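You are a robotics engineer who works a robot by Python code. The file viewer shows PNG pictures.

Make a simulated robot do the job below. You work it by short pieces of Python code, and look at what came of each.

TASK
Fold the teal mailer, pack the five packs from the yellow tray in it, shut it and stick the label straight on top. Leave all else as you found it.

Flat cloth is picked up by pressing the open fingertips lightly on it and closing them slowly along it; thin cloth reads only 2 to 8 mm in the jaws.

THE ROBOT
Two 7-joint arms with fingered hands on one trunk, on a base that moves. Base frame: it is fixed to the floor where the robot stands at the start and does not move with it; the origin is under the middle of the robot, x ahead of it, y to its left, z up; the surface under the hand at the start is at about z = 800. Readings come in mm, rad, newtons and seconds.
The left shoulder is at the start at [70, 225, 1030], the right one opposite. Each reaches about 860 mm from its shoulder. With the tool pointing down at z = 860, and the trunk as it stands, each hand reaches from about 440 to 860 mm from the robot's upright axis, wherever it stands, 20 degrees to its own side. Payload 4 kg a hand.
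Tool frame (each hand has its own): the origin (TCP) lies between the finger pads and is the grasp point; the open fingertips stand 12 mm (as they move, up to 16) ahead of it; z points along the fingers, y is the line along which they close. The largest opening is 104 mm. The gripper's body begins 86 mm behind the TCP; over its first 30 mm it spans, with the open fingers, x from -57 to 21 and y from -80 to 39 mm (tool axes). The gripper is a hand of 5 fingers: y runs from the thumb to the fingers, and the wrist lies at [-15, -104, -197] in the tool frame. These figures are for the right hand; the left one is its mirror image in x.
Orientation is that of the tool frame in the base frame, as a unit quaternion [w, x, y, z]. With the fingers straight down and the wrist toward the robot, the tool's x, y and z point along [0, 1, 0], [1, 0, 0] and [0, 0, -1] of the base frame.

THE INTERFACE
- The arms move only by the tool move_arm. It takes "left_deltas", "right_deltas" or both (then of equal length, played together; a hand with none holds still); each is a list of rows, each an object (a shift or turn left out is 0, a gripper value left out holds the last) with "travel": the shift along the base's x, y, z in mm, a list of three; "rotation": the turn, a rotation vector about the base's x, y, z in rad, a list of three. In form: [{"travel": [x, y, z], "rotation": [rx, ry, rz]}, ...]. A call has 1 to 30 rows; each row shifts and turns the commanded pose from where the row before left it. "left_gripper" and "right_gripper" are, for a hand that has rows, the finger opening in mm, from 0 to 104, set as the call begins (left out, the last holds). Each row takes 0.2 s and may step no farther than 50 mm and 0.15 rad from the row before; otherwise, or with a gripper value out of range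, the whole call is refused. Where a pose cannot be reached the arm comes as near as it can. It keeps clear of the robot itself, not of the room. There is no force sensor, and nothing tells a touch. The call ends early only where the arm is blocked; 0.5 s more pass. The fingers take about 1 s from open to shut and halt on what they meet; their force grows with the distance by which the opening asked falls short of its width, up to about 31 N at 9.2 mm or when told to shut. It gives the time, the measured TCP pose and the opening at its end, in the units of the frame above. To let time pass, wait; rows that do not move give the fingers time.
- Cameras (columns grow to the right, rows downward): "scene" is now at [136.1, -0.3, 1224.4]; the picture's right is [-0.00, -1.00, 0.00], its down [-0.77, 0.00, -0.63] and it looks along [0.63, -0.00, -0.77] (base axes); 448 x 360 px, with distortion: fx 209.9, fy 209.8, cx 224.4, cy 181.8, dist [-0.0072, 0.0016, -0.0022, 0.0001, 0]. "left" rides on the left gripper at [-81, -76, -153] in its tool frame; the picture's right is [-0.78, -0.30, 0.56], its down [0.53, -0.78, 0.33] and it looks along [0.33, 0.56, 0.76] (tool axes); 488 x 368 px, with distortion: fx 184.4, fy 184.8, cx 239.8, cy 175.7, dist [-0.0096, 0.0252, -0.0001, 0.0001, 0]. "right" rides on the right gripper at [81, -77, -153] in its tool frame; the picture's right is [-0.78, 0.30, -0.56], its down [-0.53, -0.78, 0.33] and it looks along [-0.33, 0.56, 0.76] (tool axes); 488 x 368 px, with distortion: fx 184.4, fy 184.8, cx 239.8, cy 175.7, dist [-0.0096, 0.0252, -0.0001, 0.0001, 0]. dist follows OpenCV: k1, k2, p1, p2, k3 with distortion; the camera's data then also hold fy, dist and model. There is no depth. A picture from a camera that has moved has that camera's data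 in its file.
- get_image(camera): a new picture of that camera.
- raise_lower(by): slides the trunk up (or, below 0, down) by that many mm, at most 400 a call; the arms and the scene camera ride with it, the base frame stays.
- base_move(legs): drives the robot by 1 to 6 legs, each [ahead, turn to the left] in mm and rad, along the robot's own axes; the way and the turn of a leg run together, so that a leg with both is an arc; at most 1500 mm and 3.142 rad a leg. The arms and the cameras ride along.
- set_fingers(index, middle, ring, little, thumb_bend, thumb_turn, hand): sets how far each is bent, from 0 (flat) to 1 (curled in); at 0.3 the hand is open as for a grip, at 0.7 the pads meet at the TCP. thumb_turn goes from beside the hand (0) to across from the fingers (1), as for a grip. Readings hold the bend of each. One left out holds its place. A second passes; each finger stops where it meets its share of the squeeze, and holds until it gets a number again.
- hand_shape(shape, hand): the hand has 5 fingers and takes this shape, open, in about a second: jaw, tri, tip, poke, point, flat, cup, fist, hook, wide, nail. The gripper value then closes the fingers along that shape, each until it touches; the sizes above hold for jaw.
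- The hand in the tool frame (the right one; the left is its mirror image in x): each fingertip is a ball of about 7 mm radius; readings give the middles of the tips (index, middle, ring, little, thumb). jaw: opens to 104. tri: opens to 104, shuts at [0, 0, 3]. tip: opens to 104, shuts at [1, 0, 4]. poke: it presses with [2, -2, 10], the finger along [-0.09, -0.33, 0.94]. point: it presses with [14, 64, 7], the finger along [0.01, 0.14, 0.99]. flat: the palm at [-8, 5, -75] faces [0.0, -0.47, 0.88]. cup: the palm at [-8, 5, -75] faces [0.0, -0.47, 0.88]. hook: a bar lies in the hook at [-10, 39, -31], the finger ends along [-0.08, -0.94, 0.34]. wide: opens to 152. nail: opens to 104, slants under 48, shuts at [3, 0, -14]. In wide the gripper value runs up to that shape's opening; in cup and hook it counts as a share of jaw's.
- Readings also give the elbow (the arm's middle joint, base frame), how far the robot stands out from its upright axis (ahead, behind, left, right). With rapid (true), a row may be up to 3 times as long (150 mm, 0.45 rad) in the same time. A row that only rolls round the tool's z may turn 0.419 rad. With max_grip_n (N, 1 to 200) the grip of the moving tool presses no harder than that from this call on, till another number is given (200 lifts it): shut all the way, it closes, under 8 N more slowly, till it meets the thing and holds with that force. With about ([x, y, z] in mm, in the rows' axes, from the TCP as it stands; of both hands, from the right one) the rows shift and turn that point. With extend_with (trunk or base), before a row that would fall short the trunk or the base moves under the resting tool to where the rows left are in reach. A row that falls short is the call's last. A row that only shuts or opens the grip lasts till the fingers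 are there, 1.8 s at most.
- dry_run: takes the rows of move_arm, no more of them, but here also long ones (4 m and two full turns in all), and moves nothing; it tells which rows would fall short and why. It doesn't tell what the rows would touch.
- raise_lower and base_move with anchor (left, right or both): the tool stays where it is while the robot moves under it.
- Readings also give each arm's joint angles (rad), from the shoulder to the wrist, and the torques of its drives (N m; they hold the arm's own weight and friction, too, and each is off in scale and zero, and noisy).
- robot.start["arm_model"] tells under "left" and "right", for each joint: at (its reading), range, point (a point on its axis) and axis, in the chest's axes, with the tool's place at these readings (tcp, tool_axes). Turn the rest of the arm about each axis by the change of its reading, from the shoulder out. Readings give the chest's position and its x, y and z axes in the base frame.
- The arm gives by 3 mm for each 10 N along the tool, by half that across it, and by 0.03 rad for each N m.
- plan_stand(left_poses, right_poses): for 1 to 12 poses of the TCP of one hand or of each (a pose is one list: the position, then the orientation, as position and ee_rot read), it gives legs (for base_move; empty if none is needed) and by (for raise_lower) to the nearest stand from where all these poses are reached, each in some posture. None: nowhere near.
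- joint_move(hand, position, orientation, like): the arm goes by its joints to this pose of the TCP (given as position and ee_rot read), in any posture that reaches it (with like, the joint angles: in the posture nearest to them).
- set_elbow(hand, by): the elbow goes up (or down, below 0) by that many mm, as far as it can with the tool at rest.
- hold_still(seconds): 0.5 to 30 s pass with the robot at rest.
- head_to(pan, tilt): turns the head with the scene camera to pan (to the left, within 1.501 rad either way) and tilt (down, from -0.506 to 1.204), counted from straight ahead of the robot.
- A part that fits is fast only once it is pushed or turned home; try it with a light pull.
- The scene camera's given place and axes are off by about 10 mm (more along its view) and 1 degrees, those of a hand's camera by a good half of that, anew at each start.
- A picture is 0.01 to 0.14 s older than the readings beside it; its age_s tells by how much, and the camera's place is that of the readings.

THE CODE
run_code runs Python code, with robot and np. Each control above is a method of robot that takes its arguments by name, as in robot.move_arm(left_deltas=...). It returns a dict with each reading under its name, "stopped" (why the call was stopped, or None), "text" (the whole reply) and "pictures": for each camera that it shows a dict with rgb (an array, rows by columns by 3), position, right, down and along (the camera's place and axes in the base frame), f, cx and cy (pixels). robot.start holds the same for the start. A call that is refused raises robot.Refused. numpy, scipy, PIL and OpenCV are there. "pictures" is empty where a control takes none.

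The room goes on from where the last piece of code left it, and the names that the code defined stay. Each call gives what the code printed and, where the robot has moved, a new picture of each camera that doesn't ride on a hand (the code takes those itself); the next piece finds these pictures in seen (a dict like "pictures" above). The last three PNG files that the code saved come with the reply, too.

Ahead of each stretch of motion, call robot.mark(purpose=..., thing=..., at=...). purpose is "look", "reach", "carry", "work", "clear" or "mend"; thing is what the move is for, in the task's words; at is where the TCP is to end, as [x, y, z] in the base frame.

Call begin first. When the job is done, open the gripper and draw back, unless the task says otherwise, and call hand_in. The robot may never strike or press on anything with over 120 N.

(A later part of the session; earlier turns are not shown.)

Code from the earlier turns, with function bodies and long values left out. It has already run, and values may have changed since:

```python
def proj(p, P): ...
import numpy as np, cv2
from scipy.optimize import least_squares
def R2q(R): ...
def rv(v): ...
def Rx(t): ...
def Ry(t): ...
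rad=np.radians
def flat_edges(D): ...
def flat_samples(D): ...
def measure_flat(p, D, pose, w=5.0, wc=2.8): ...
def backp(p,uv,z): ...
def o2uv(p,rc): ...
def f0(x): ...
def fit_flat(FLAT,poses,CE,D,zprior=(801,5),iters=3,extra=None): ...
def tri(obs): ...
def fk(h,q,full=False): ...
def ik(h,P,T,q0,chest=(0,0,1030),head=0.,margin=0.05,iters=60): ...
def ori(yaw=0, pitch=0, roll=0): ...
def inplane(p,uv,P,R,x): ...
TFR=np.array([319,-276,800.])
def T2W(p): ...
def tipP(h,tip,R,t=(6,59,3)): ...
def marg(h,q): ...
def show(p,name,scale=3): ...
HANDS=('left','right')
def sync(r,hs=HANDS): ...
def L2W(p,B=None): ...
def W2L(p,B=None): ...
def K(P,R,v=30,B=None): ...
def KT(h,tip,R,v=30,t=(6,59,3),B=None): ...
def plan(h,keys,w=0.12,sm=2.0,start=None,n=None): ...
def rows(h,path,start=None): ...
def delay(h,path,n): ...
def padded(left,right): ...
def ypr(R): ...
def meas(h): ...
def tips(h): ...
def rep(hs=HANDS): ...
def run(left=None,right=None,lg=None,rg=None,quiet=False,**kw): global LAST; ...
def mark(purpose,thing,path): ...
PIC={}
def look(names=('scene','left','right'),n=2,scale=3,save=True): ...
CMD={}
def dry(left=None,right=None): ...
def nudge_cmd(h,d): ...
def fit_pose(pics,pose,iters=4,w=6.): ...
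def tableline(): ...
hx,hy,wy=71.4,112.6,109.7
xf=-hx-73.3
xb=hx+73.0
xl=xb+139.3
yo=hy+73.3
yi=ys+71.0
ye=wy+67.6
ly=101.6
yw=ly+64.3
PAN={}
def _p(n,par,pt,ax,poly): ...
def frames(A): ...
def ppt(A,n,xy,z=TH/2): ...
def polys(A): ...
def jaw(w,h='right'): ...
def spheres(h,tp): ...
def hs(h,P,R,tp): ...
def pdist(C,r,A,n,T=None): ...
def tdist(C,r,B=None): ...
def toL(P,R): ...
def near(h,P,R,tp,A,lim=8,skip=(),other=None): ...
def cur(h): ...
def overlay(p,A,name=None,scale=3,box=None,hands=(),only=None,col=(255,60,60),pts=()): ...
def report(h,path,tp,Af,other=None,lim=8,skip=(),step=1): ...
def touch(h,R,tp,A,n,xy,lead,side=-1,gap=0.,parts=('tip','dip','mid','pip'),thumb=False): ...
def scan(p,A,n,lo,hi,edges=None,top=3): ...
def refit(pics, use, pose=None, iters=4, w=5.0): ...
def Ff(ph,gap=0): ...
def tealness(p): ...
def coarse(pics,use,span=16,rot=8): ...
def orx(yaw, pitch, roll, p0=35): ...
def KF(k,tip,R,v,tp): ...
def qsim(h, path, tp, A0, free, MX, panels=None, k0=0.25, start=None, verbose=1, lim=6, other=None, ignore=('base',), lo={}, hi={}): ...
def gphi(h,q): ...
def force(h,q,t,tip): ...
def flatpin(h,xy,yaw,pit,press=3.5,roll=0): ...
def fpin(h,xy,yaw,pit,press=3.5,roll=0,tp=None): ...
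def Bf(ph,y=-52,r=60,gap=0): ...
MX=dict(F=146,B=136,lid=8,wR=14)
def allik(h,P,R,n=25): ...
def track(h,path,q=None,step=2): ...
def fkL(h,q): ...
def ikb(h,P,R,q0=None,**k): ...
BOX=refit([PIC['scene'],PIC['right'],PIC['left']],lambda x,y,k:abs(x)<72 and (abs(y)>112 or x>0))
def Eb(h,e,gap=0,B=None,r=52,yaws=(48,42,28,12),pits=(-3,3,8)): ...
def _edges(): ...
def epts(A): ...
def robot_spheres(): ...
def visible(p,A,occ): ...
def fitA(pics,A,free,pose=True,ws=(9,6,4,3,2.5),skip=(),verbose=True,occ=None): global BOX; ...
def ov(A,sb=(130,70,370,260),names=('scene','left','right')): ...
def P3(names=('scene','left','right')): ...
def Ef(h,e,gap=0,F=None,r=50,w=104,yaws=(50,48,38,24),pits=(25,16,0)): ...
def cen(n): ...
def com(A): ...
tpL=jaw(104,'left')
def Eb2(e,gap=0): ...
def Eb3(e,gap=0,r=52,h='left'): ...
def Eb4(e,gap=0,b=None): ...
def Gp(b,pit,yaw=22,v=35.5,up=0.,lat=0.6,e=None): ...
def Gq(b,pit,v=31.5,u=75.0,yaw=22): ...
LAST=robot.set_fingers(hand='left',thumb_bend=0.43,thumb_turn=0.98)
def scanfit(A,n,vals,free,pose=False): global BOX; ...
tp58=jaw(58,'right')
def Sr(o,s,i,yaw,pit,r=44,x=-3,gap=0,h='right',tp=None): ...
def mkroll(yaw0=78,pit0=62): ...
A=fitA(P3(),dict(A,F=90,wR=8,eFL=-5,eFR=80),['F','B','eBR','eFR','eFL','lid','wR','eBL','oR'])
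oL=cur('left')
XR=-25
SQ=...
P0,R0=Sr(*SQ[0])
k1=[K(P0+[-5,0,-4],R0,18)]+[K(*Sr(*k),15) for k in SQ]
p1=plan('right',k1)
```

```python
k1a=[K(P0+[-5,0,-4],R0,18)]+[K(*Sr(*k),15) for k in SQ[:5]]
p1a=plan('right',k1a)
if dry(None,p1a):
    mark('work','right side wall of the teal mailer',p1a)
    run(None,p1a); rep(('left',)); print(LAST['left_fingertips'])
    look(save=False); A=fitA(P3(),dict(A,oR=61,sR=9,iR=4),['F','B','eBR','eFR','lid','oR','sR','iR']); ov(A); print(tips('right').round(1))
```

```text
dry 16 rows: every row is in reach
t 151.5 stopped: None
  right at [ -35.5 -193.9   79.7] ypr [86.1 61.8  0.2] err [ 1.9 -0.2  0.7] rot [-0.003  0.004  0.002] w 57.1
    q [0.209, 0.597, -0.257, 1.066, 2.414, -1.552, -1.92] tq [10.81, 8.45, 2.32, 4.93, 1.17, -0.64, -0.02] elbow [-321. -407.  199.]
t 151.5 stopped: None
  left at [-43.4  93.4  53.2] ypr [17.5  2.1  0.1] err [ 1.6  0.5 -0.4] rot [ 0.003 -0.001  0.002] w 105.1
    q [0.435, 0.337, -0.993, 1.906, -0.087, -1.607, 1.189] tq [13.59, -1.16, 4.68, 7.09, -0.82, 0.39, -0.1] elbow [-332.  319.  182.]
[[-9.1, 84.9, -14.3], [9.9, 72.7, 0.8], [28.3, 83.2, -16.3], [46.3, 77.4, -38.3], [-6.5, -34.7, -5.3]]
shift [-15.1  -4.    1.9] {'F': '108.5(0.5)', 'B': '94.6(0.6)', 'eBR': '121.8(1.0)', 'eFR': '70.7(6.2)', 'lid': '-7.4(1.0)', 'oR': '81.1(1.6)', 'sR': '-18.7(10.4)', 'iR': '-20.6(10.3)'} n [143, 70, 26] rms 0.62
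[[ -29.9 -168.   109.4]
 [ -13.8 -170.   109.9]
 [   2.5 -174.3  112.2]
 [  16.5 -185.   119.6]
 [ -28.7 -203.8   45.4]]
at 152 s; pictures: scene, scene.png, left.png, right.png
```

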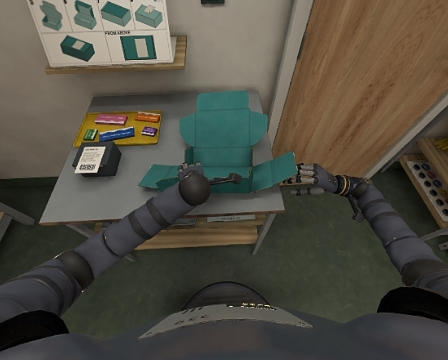

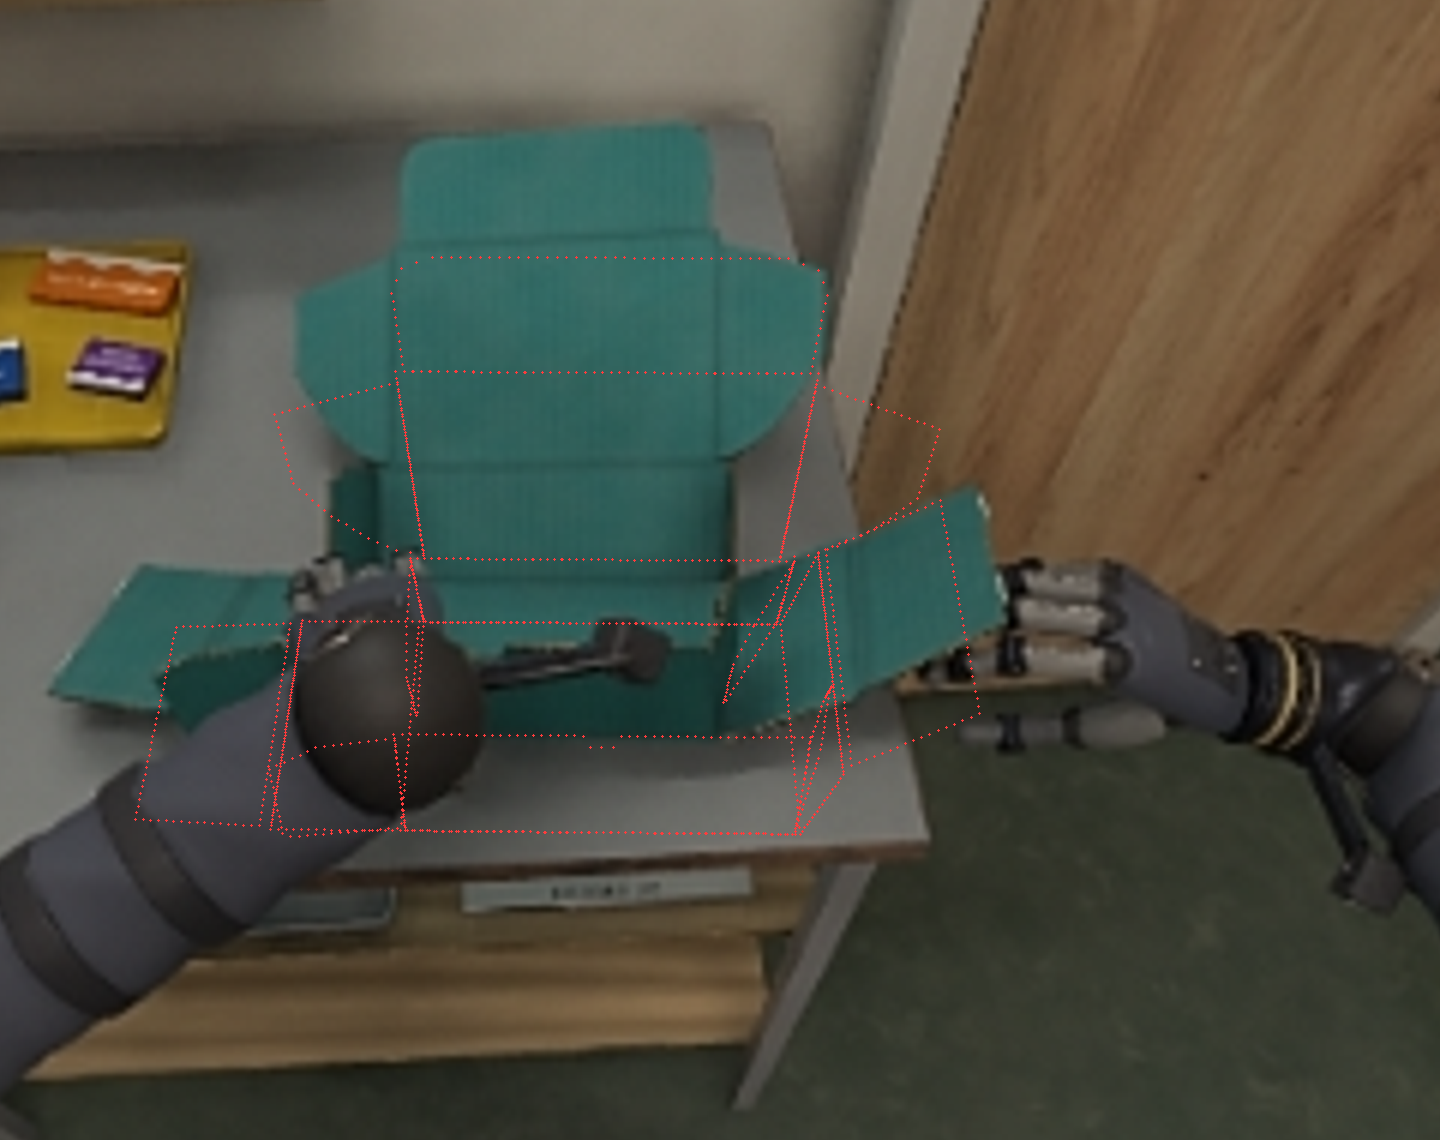

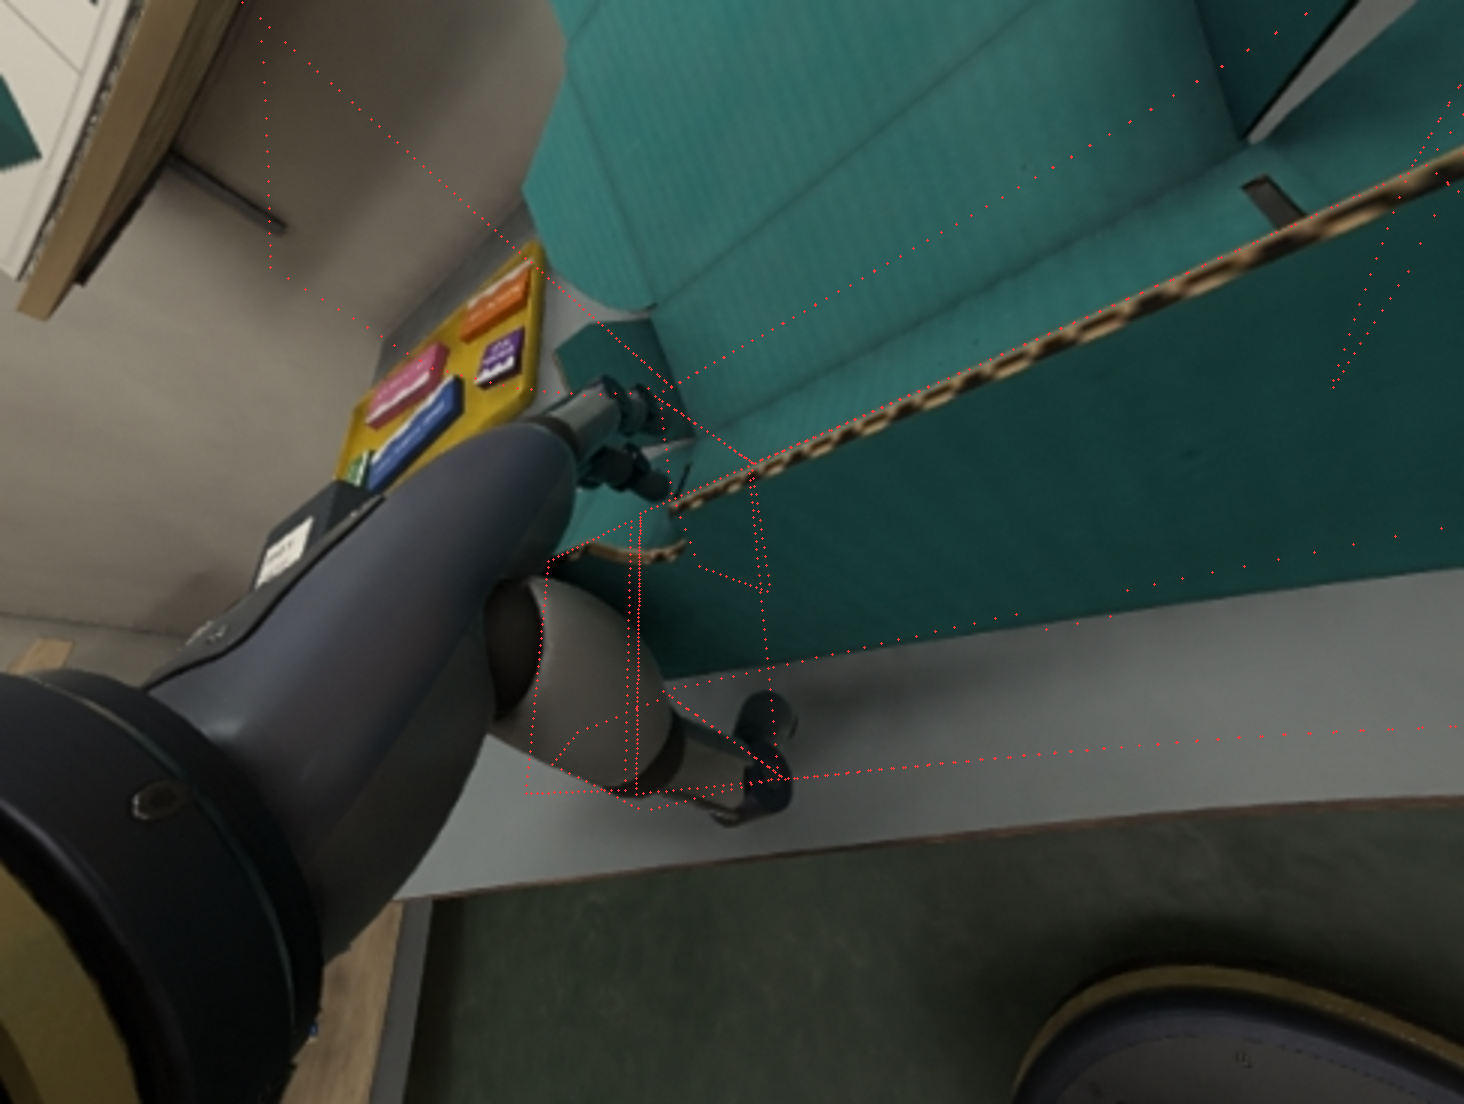

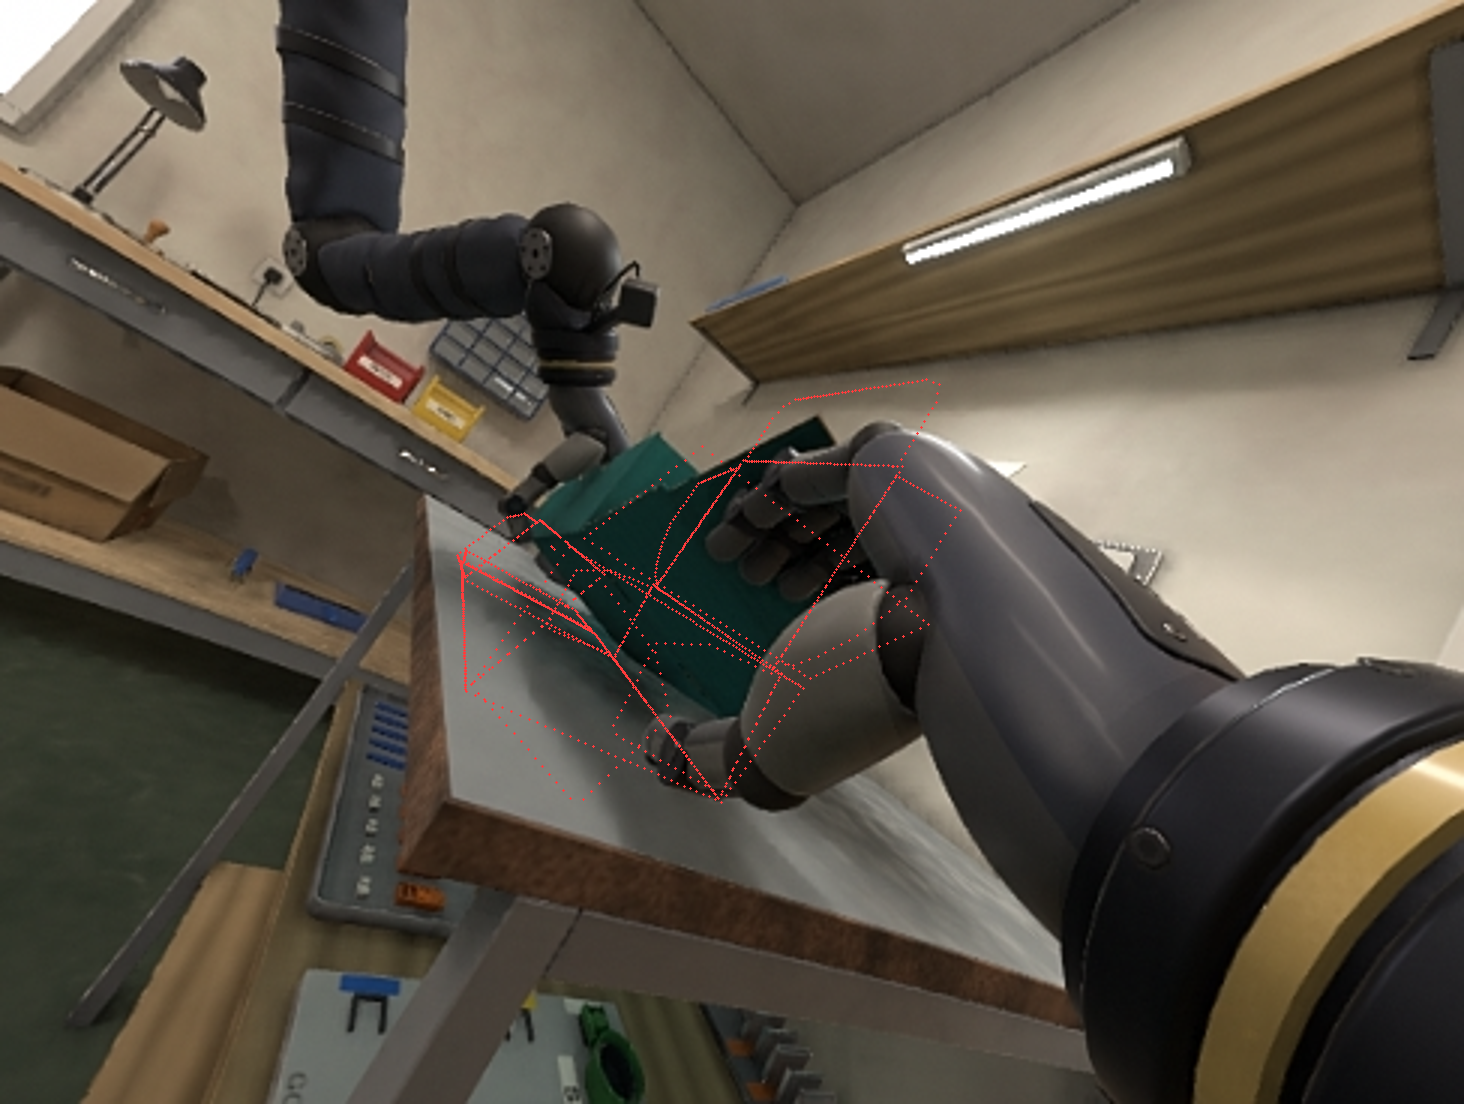

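```python
BOX=np.array([448.186,-113.477,800.5,-0.267]); A=dict(A,F=90,B=90,eBR=86,eFR=79,lid=0,oR=0,sR=0,iR=0)
look(save=False,n=4)
overlay(PIC['scene'],None,'scene',6,(120,70,370,260)); overlay(PIC['left'],None,'left',3); overlay(PIC['right'],None,'right',6,(120,110,340,300))
print(LAST['left_fingertips'],LAST['left_bend'],tips('left').round(1),tips('right').round(1))
```

```text
[[-9.1, 84.9, -14.3], [9.9, 72.7, 0.8], [28.3, 83.2, -16.3], [46.3, 77.4, -38.3], [-6.5, -34.7, -5.3]] [0.11, 0.22, 0.13, 0.0, 0.33, 1.0] [[ 39.7 110.2  70.6]
 [ 22.8 124.8  55.1]
 [ 26.7 145.3  72.6]
 [ 15.  160.4  94.4]
 [-74.8  76.7  57.2]] [[ -39.2 -172.9  109.4]
 [ -23.1 -174.3  109.9]
 [  -6.7 -178.   112.2]
 [   7.7 -188.3  119.6]
 [ -36.9 -208.6   45.4]]
at 152 s; pictures: scene.png, left.png, right.png
```

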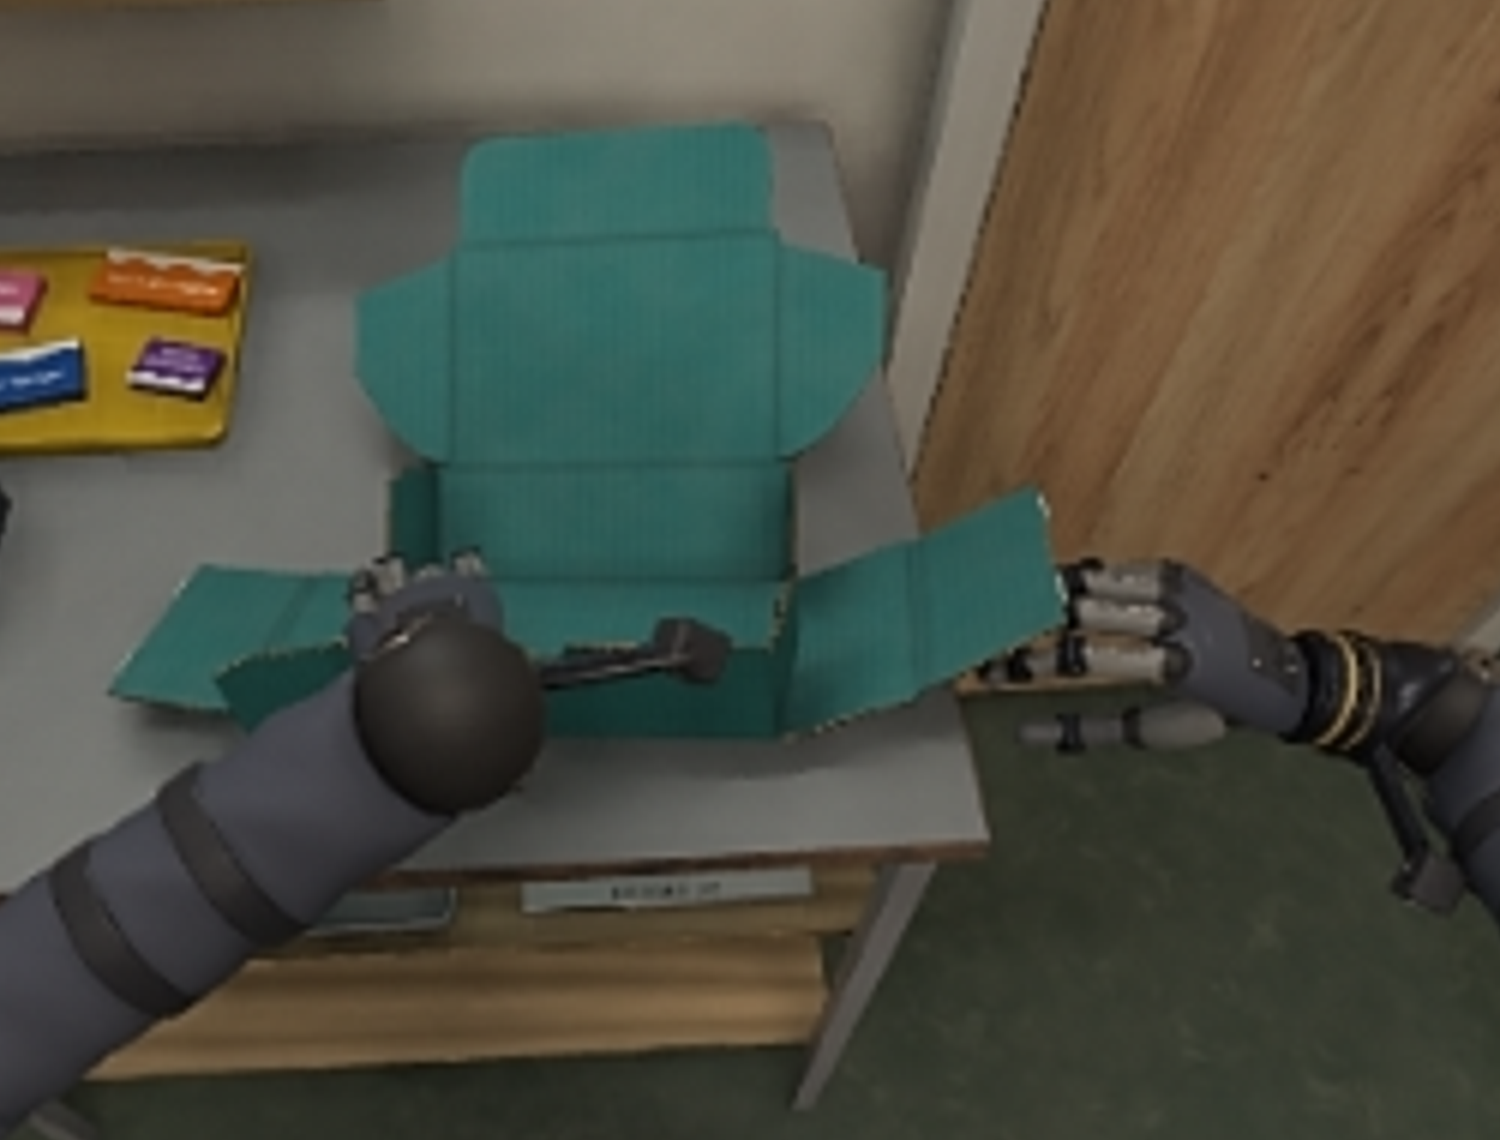

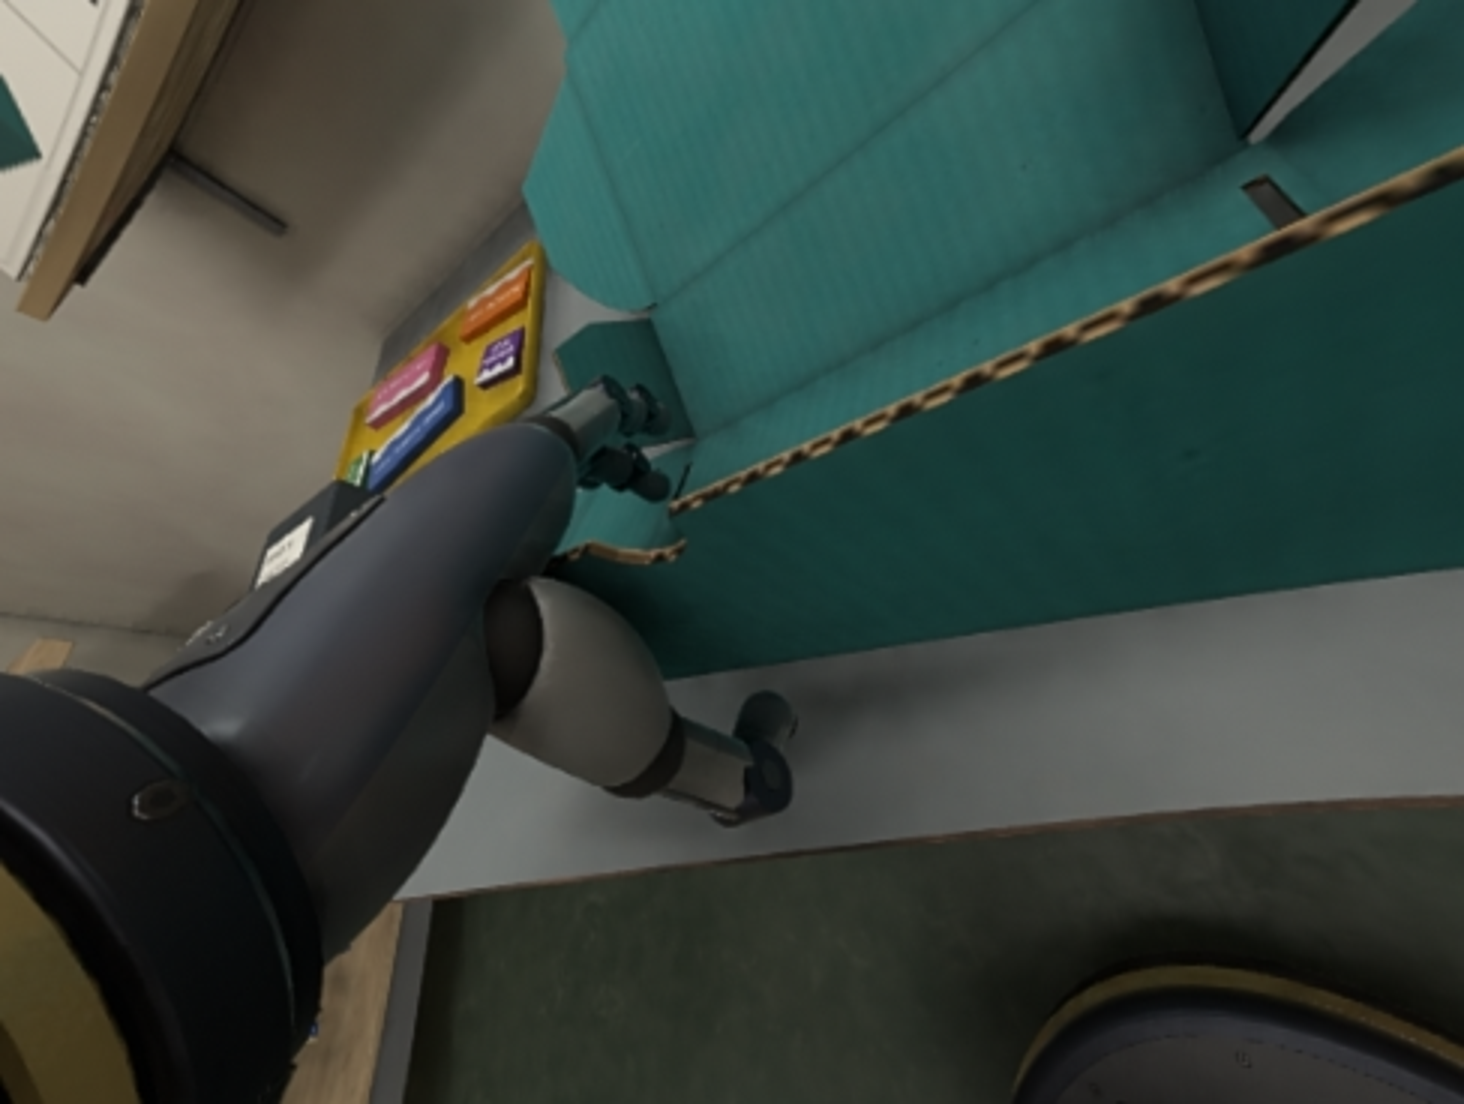

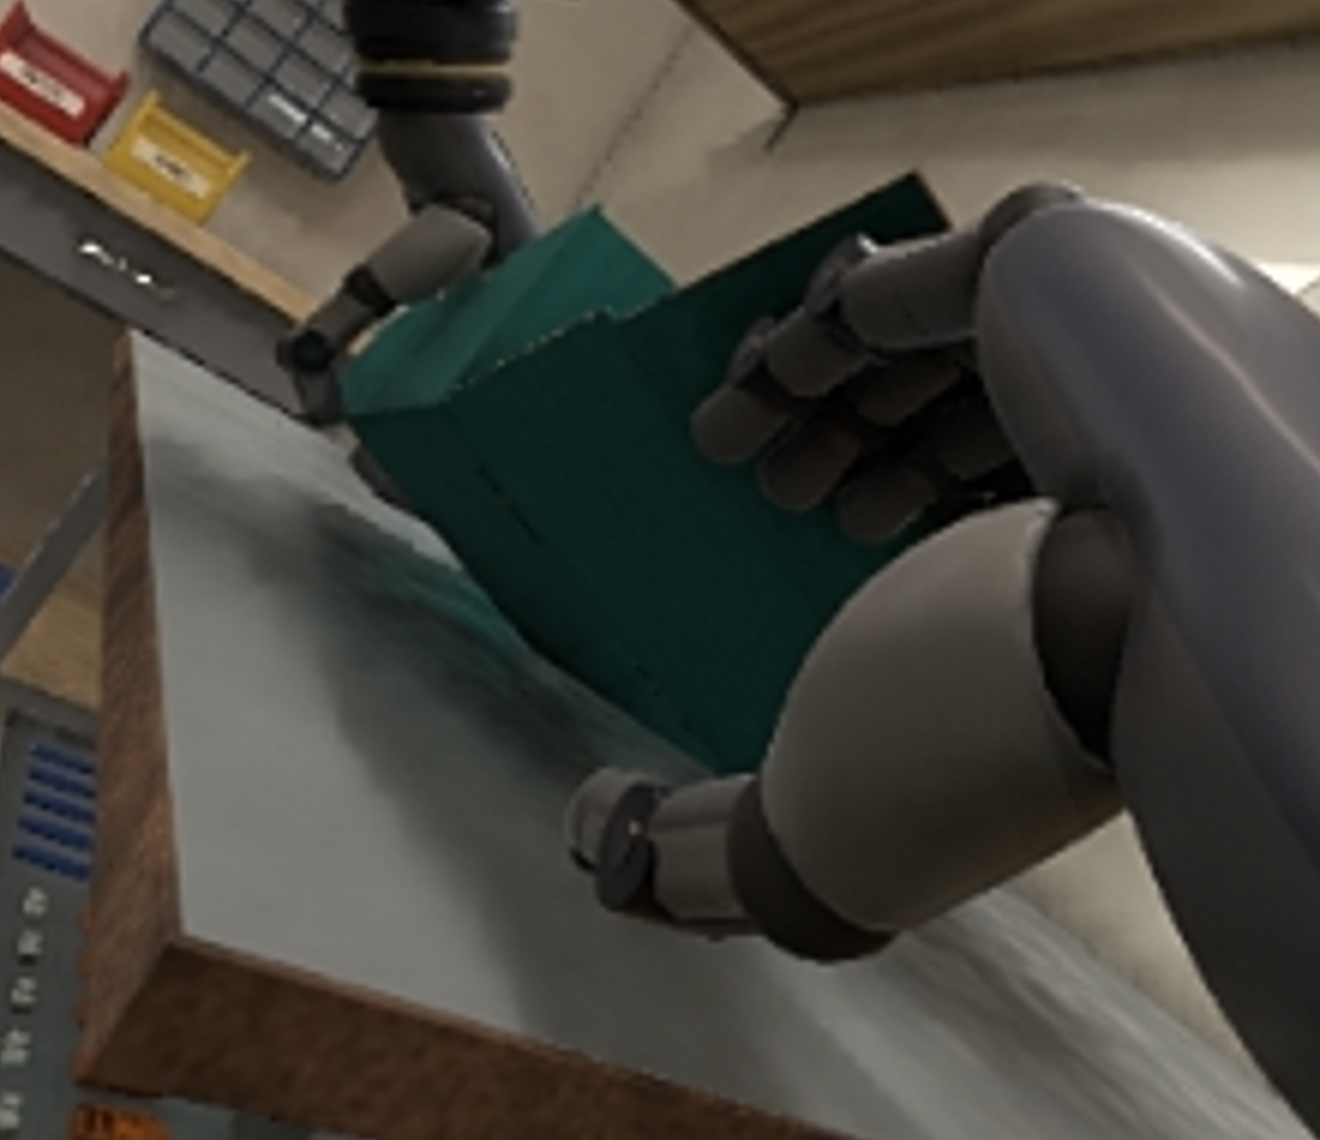

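```python
def frames(A):
    T={}
    for n,(par,pt,ax,poly) in PAN.items():
        if par is None: T[n]=(Rx(rad(A.get('rx',0)))@Ry(rad(A.get('ry',0))),np.array([0,0,A.get('dz',0.)])); continue
        Rp,tp=T[par]; R=rv(ax*rad(A.get(n,0))); T[n]=(Rp@R,Rp@(pt-R@pt)+tp)
    return T
def pfit(obs,A,free,pose=True,sig=25):
    # obs: (camera, crop origin, scale, panel, flat xy, picture xy)
    global BOX
    B0=BOX.copy(); x0=np.r_[0,0,0,[A.get(n,0) for n in free]].astype(float)
    def un(x): return dict(A,**dict(zip(free,x[3:]))),np.r_[L2W((x[0],x[1],0),B0),B0[3]+rad(x[2])]
    def f(x):
        a,B=un(x); r=[]
        for c,o,s,n,xy,uv in obs: r+=list(np.ravel(proj(PIC[c],L2W(ppt(a,n,xy),B)))-((np.array(uv)+0.5)/s-0.5+o))
        return np.r_[r,(x-x0)/np.r_[[60,60,40] if pose else [1e-3]*3,[sig]*len(free)]]
    s=least_squares(f,x0); a,B=un(s.x); BOX=B; print('shift',s.x[:3].round(1),{n:round(float(a[n]),1) for n in free},'res',np.hypot(*s.fun[:2*len(obs)].reshape(-1,2).T).round(1)); return {k:float(v) for k,v in a.items()}
S_=lambda n,xy,uv:('scene',(120,70),6,n,xy,uv); L_=lambda n,xy,uv:('left',(0,0),3,n,xy,uv); R_=lambda n,xy,uv:('right',(120,110),6,n,xy,uv)
obs=[S_('lid',(xl,ly),(455,254)),S_('lid',(xl,-ly),(776,230)),S_('B',(xb,ly),(452,463)),S_('B',(xb,-ly),(779,457)),S_('base',(hx,-wy),(793,577)),S_('base',(-hx,-hy),(783,738)),S_('F',(xf,-wy),(771,649)),S_('iR',(66,-yi),(1037,489)),S_('oR',(hx,-yo),(906,541)),S_('oR',(-hx,-yo),(915,699)),S_('iL',(66,yi),(203,566)),S_('iL',(-66,yi),(111,691)),S_('wR',(xb+110,-yw),(885,272)),S_('wL',(xb+110,yw),(358,298)),
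L_('base',(hx,wy),(695,437)),L_('base',(hx,-wy),(1250,143)),L_('B',(xb,wy),(652,318)),L_('F',(xf,-10),(674,510)),L_('eBL',(hx+55,ye),(555,355)),R_('base',(-hx,-hy),(440,402)),R_('F',(xf,-wy),(597,207)),R_('iR',(-66,-yi),(917,172)),R_('oR',(-hx,-yo),(605,310))]
A=pfit(obs,dict(A,F=76,B=60,oR=25,ry=15,rx=-8,dz=30,oL=10,eBL=70),['rx','ry','dz','F','B','lid','oR','iR','oL','wR','wL','eBL'])
A=fitA(P3(),A,['rx','ry','dz','F','B','lid','oR','sR','iR','oL','wR','wL','eBL','eFL','eBR','eFR','tuck']); ov(A,sb=(120,70,370,260))
print(BOX,{n:round(q[:,2].min(),1) for n,q in polys(A).items()}); print(com(A).round())
for h in HANDS: print(h,toL(*meas(h))[0].round(),ypr(toL(*meas(h))[1]),near(h,*toL(*meas(h)),LAST[h+'_fingertips'],A,14))
```

```text
shift [ 4.1 36.4 -3.1] {'rx': -8.0, 'ry': 18.8, 'dz': 41.0, 'F': 78.0, 'B': 52.8, 'lid': -3.4, 'oR': 23.1, 'iR': 4.8, 'oL': 8.0, 'wR': 5.8, 'wL': 2.3, 'eBL': 82.8} res [0.7 0.6 0.9 0.9 1.2 0.4 0.2 0.7 0.6 0.6 0.5 0.6 0.2 0.1 2.4 0.8 1.3 0.3 0.7 0.6 1.1 0.7 0.7]
shift [-0.7  0.8 -0.1] {'rx': '-7.1(0.1)', 'ry': '20.0(0.1)', 'dz': '41.5(0.2)', 'F': '76.2(0.3)', 'B': '53.4(0.6)', 'lid': '0.2(1.0)', 'oR': '26.8(0.8)', 'sR': '-4.5(8.5)', 'iR': '8.0(8.5)', 'oL': '6.4(0.4)', 'wR': '17.0(2.5)', 'wL': '-0.1(0.9)', 'eBL': '84.5(0.9)', 'eFL': '-9.7(1.1)', 'eBR': '86.3(0.6)', 'eFR': '82.0(1.0)', 'tuck': '-1.1(1.5)'} n [361, 130, 121] rms 0.37
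[461.402 -78.468 800.5    -0.322] {'base': np.float64(4.4), 'F': np.float64(53.3), 'B': np.float64(4.8), 'lid': np.float64(45.6), 'tuck': np.float64(122.4), 'eFL': np.float64(49.2), 'eBL': np.float64(6.1), 'wL': np.float64(47.2), 'oL': np.float64(3.1), 'sL': np.float64(3.7), 'iL': np.float64(3.6), 'eFR': np.float64(77.1), 'eBR': np.float64(33.1), 'wR': np.float64(72.2), 'oR': np.float64(32.1), 'sR': np.float64(71.7), 'iR': np.float64(75.0)}
[69.  6. 77.]
left [-50.  54.  53.] [20.7  2.1  0.1] ['base~tip4 6', 'F~palm -10', 'eFL~palm 10']
right [ -26. -233.   80.] [89.2 61.8  0.2] ['iR~pip2 -3']
at 152 s; pictures: scene.png, left.png, right.png
```

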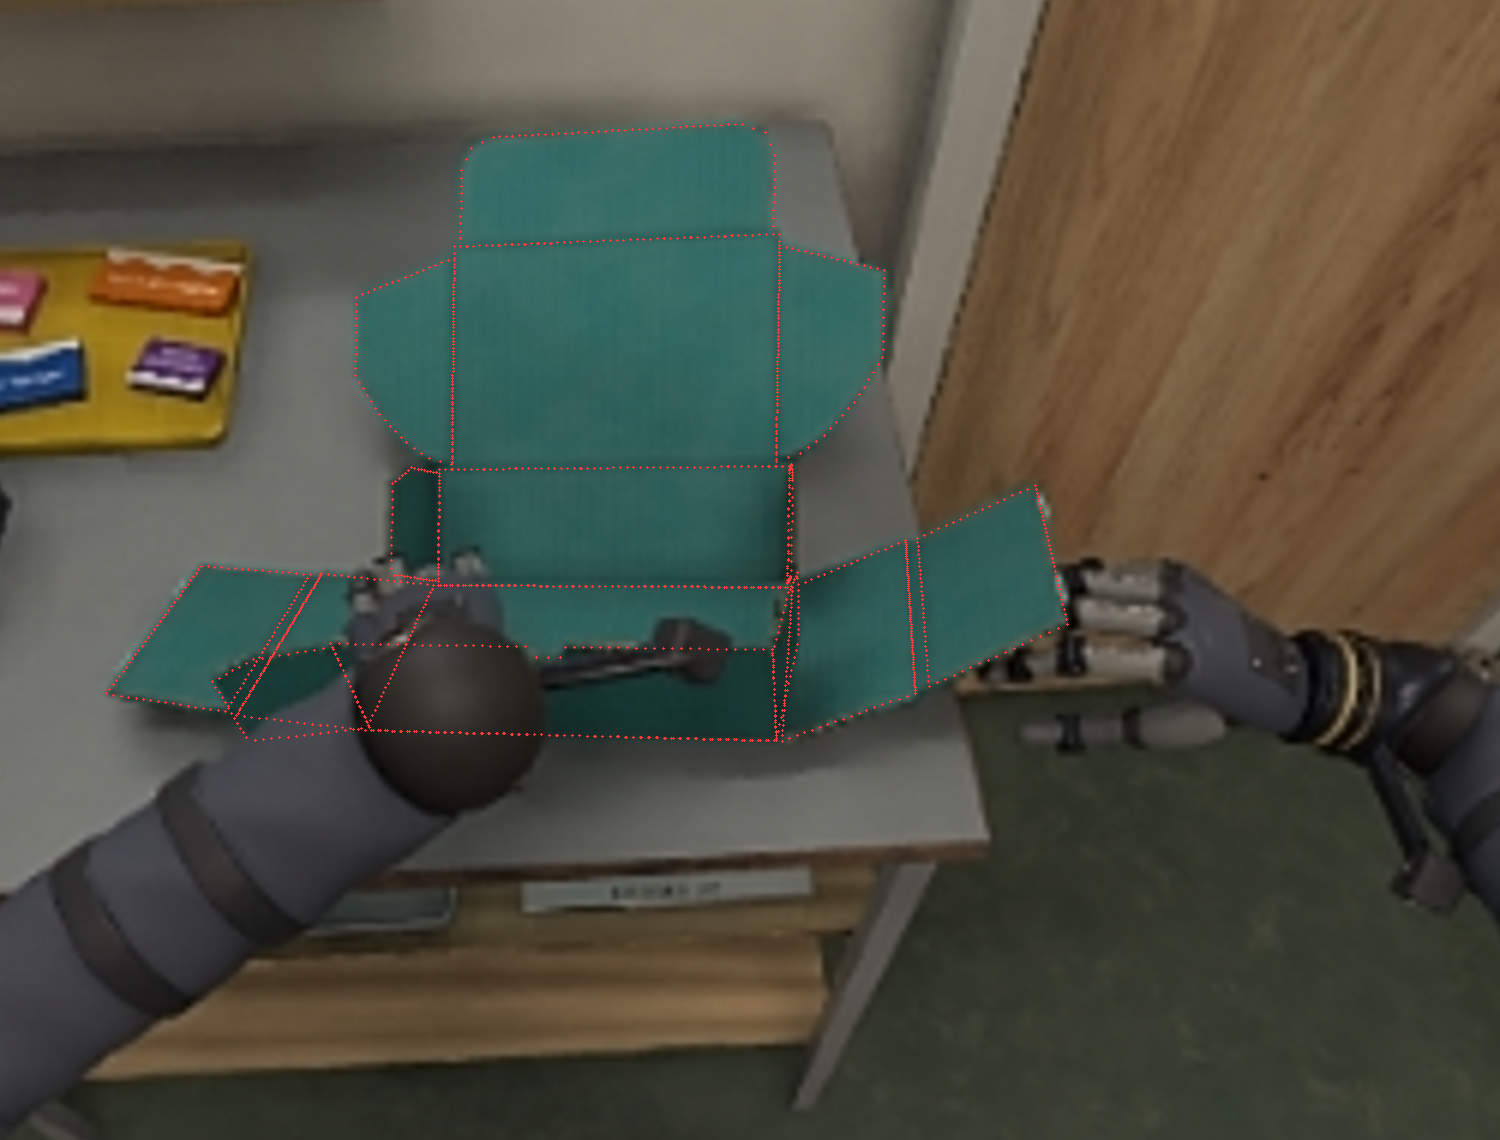

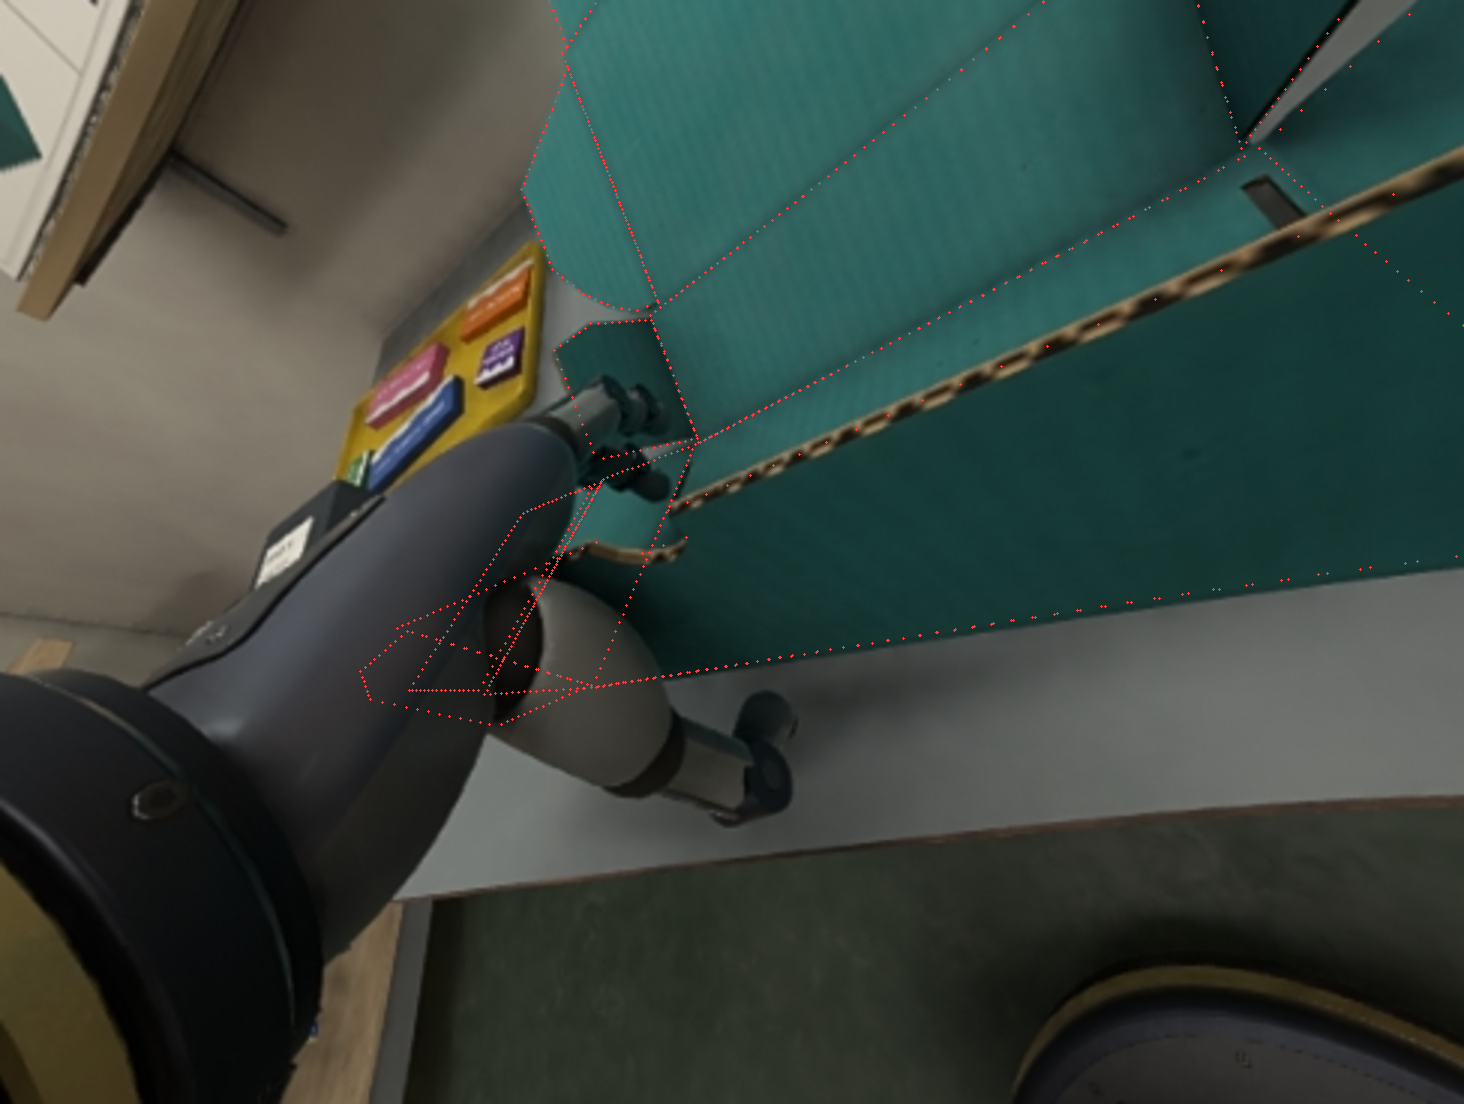

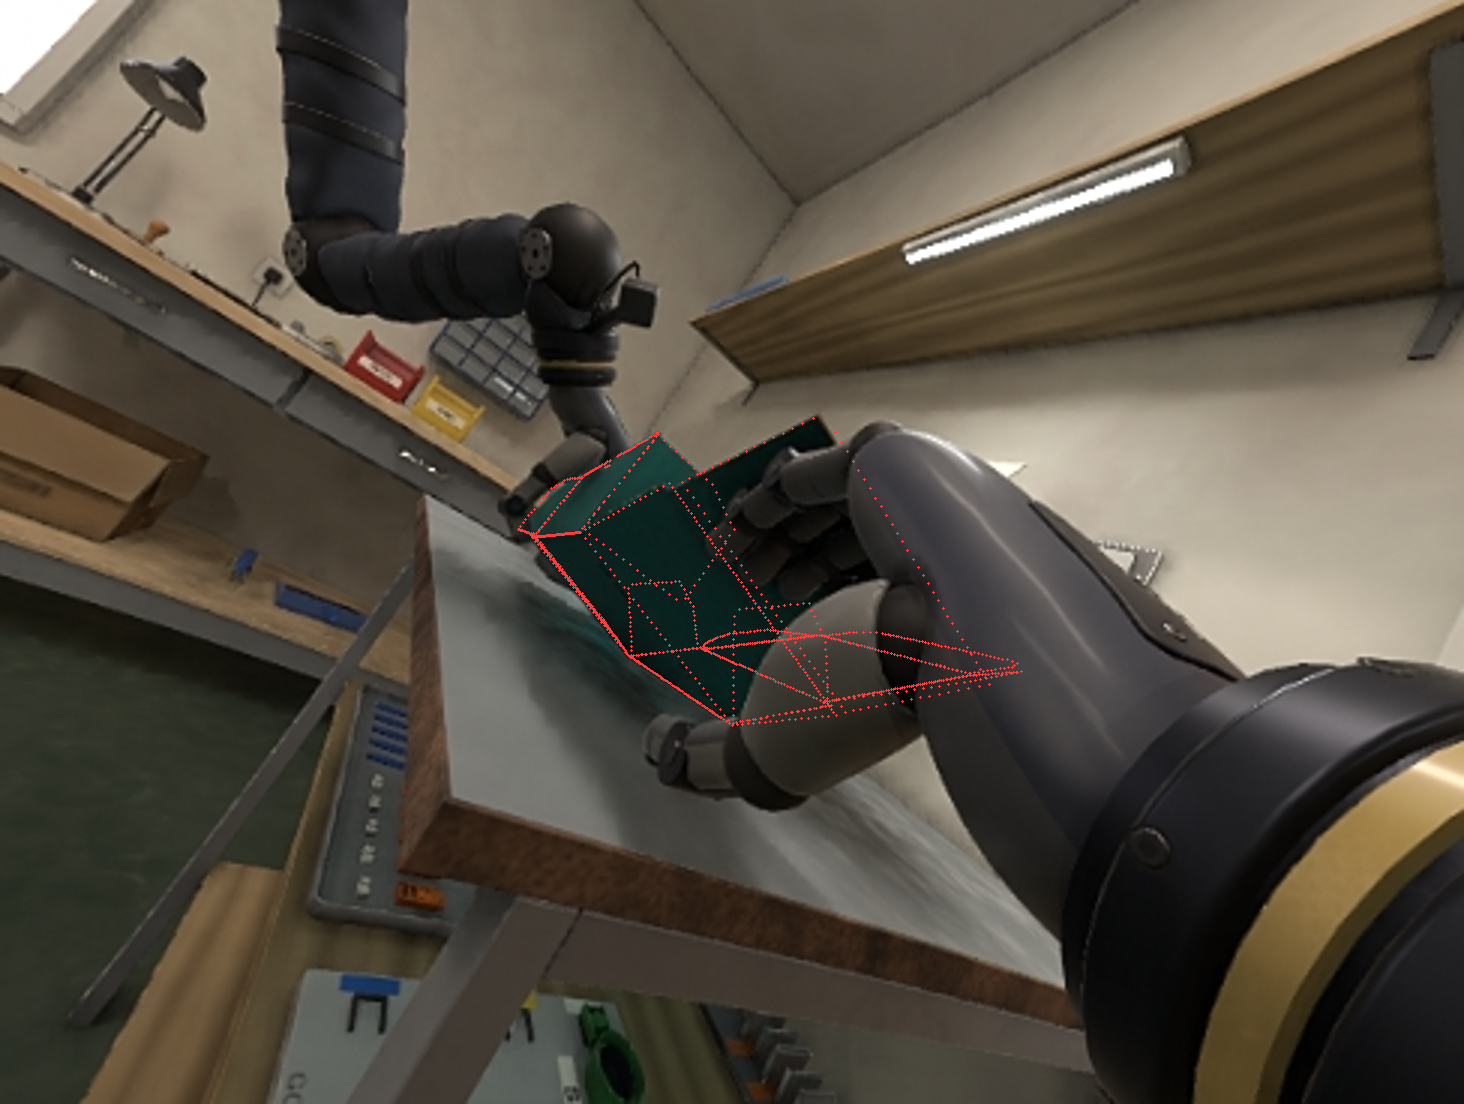

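```python
At=dict(A); BOXt=BOX.copy()
cl=ppt(At,'base',(hx,hy),0); sh=cl-[hx,hy,0]; print(cl.round(1))
BOX=np.r_[L2W((sh[0],sh[1],0)),BOX[3]]
A=dict(At,rx=0,ry=0,dz=0,oR=33,sR=1,iR=2,oL=0,wR=7,lid=0)
def Amid(u):
    a=dict(A,rx=At['rx']*(1-u),ry=At['ry']*(1-u),oL=At['oL']*(1-u),oR=30+3*u); a['dz']=0; a['dz']=-ppt(a,'base',(hx,hy),0)[2]+4*(1-u); return a
Pl,Rl=toL(*CMD['left']); print(Pl.round(),ypr(Rl))
XR=0
Pr,Rr=Sr(33,1,2,84,61,50,-10); print(Pr.round(),toL(*CMD['right'])[0].round())
pl=plan('left',[K((-60,54,30),ori(19,-1),8),K((-68,52,14),ori(18,-2),6),K((-68,52,11),ori(18,-2),3)],n=10)
pr=plan('right',[K(Pr,Rr,10)],n=9)
d,n=padded(pl,pr)
for i in range(n):
    a=toL(*d['left'][i]); b=toL(*d['right'][i]); u=np.clip((53-a[0][2])/38.5,0,1); Am=Amid(u)
    print(i,round(u,2),a[0].round(),near('left',*a,tpL,Am,6),b[0].round(),near('right',*b,tp58,Am,12))
dry(pl,pr)
```

```text
[ 67.1 108.7   3.3]
[-47.  57.  54.] [20.6  2.   0. ]
[ -23. -251.   30.] [ -24. -229.   79.]
0 0.03 [-48.  57.  52.] ['F~palm -8'] [ -24. -230.   77.] ['iR~pip2 4']
1 0.15 [-51.  56.  47.] ['F~cmc -5'] [ -24. -232.   72.] ['iR~pip2 2']
2 0.32 [-54.  55.  41.] ['base~tip1 5', 'F~cmc -6'] [ -24. -235.   65.] ['iR~pip1 0']
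3 0.49 [-58.  55.  34.] ['base~tip1 2', 'F~cmc -4'] [ -24. -238.   58.] ['iR~pip1 -2']
4 0.64 [-61.  54.  29.] ['base~tip1 1', 'F~thenar -2'] [ -23. -241.   51.] ['iR~mid1 -2']
5 0.77 [-63.  53.  23.] ['base~tip1 -0', 'F~thenar -4'] [ -23. -245.   44.] ['iR~mid1 -2']
6 0.9 [-66.  53.  19.] ['base~tip1 -1', 'F~thenar -5', 'TABLE~tip1 5'] [ -23. -248.   37.] ['iR~mid1 -2']
7 1.0 [-67.  52.  14.] ['base~tip1 -1', 'F~thenar -4', 'TABLE~tip1 1'] [ -23. -250.   32.] ['iR~dip1 -2']
8 1.0 [-68.  52.  12.] ['base~tip1 -4', 'F~thenar -5', 'TABLE~tip1 -2'] [ -23. -251.   30.] ['iR~mid1 0']
9 1.0 [-68.  52.  11.] ['base~tip1 -5', 'F~thenar -5', 'TABLE~tip1 -2'] [ -23. -251.   30.] ['iR~mid1 0']
dry 10 rows: every row is in reach
at 152 s; pictures: scene
```

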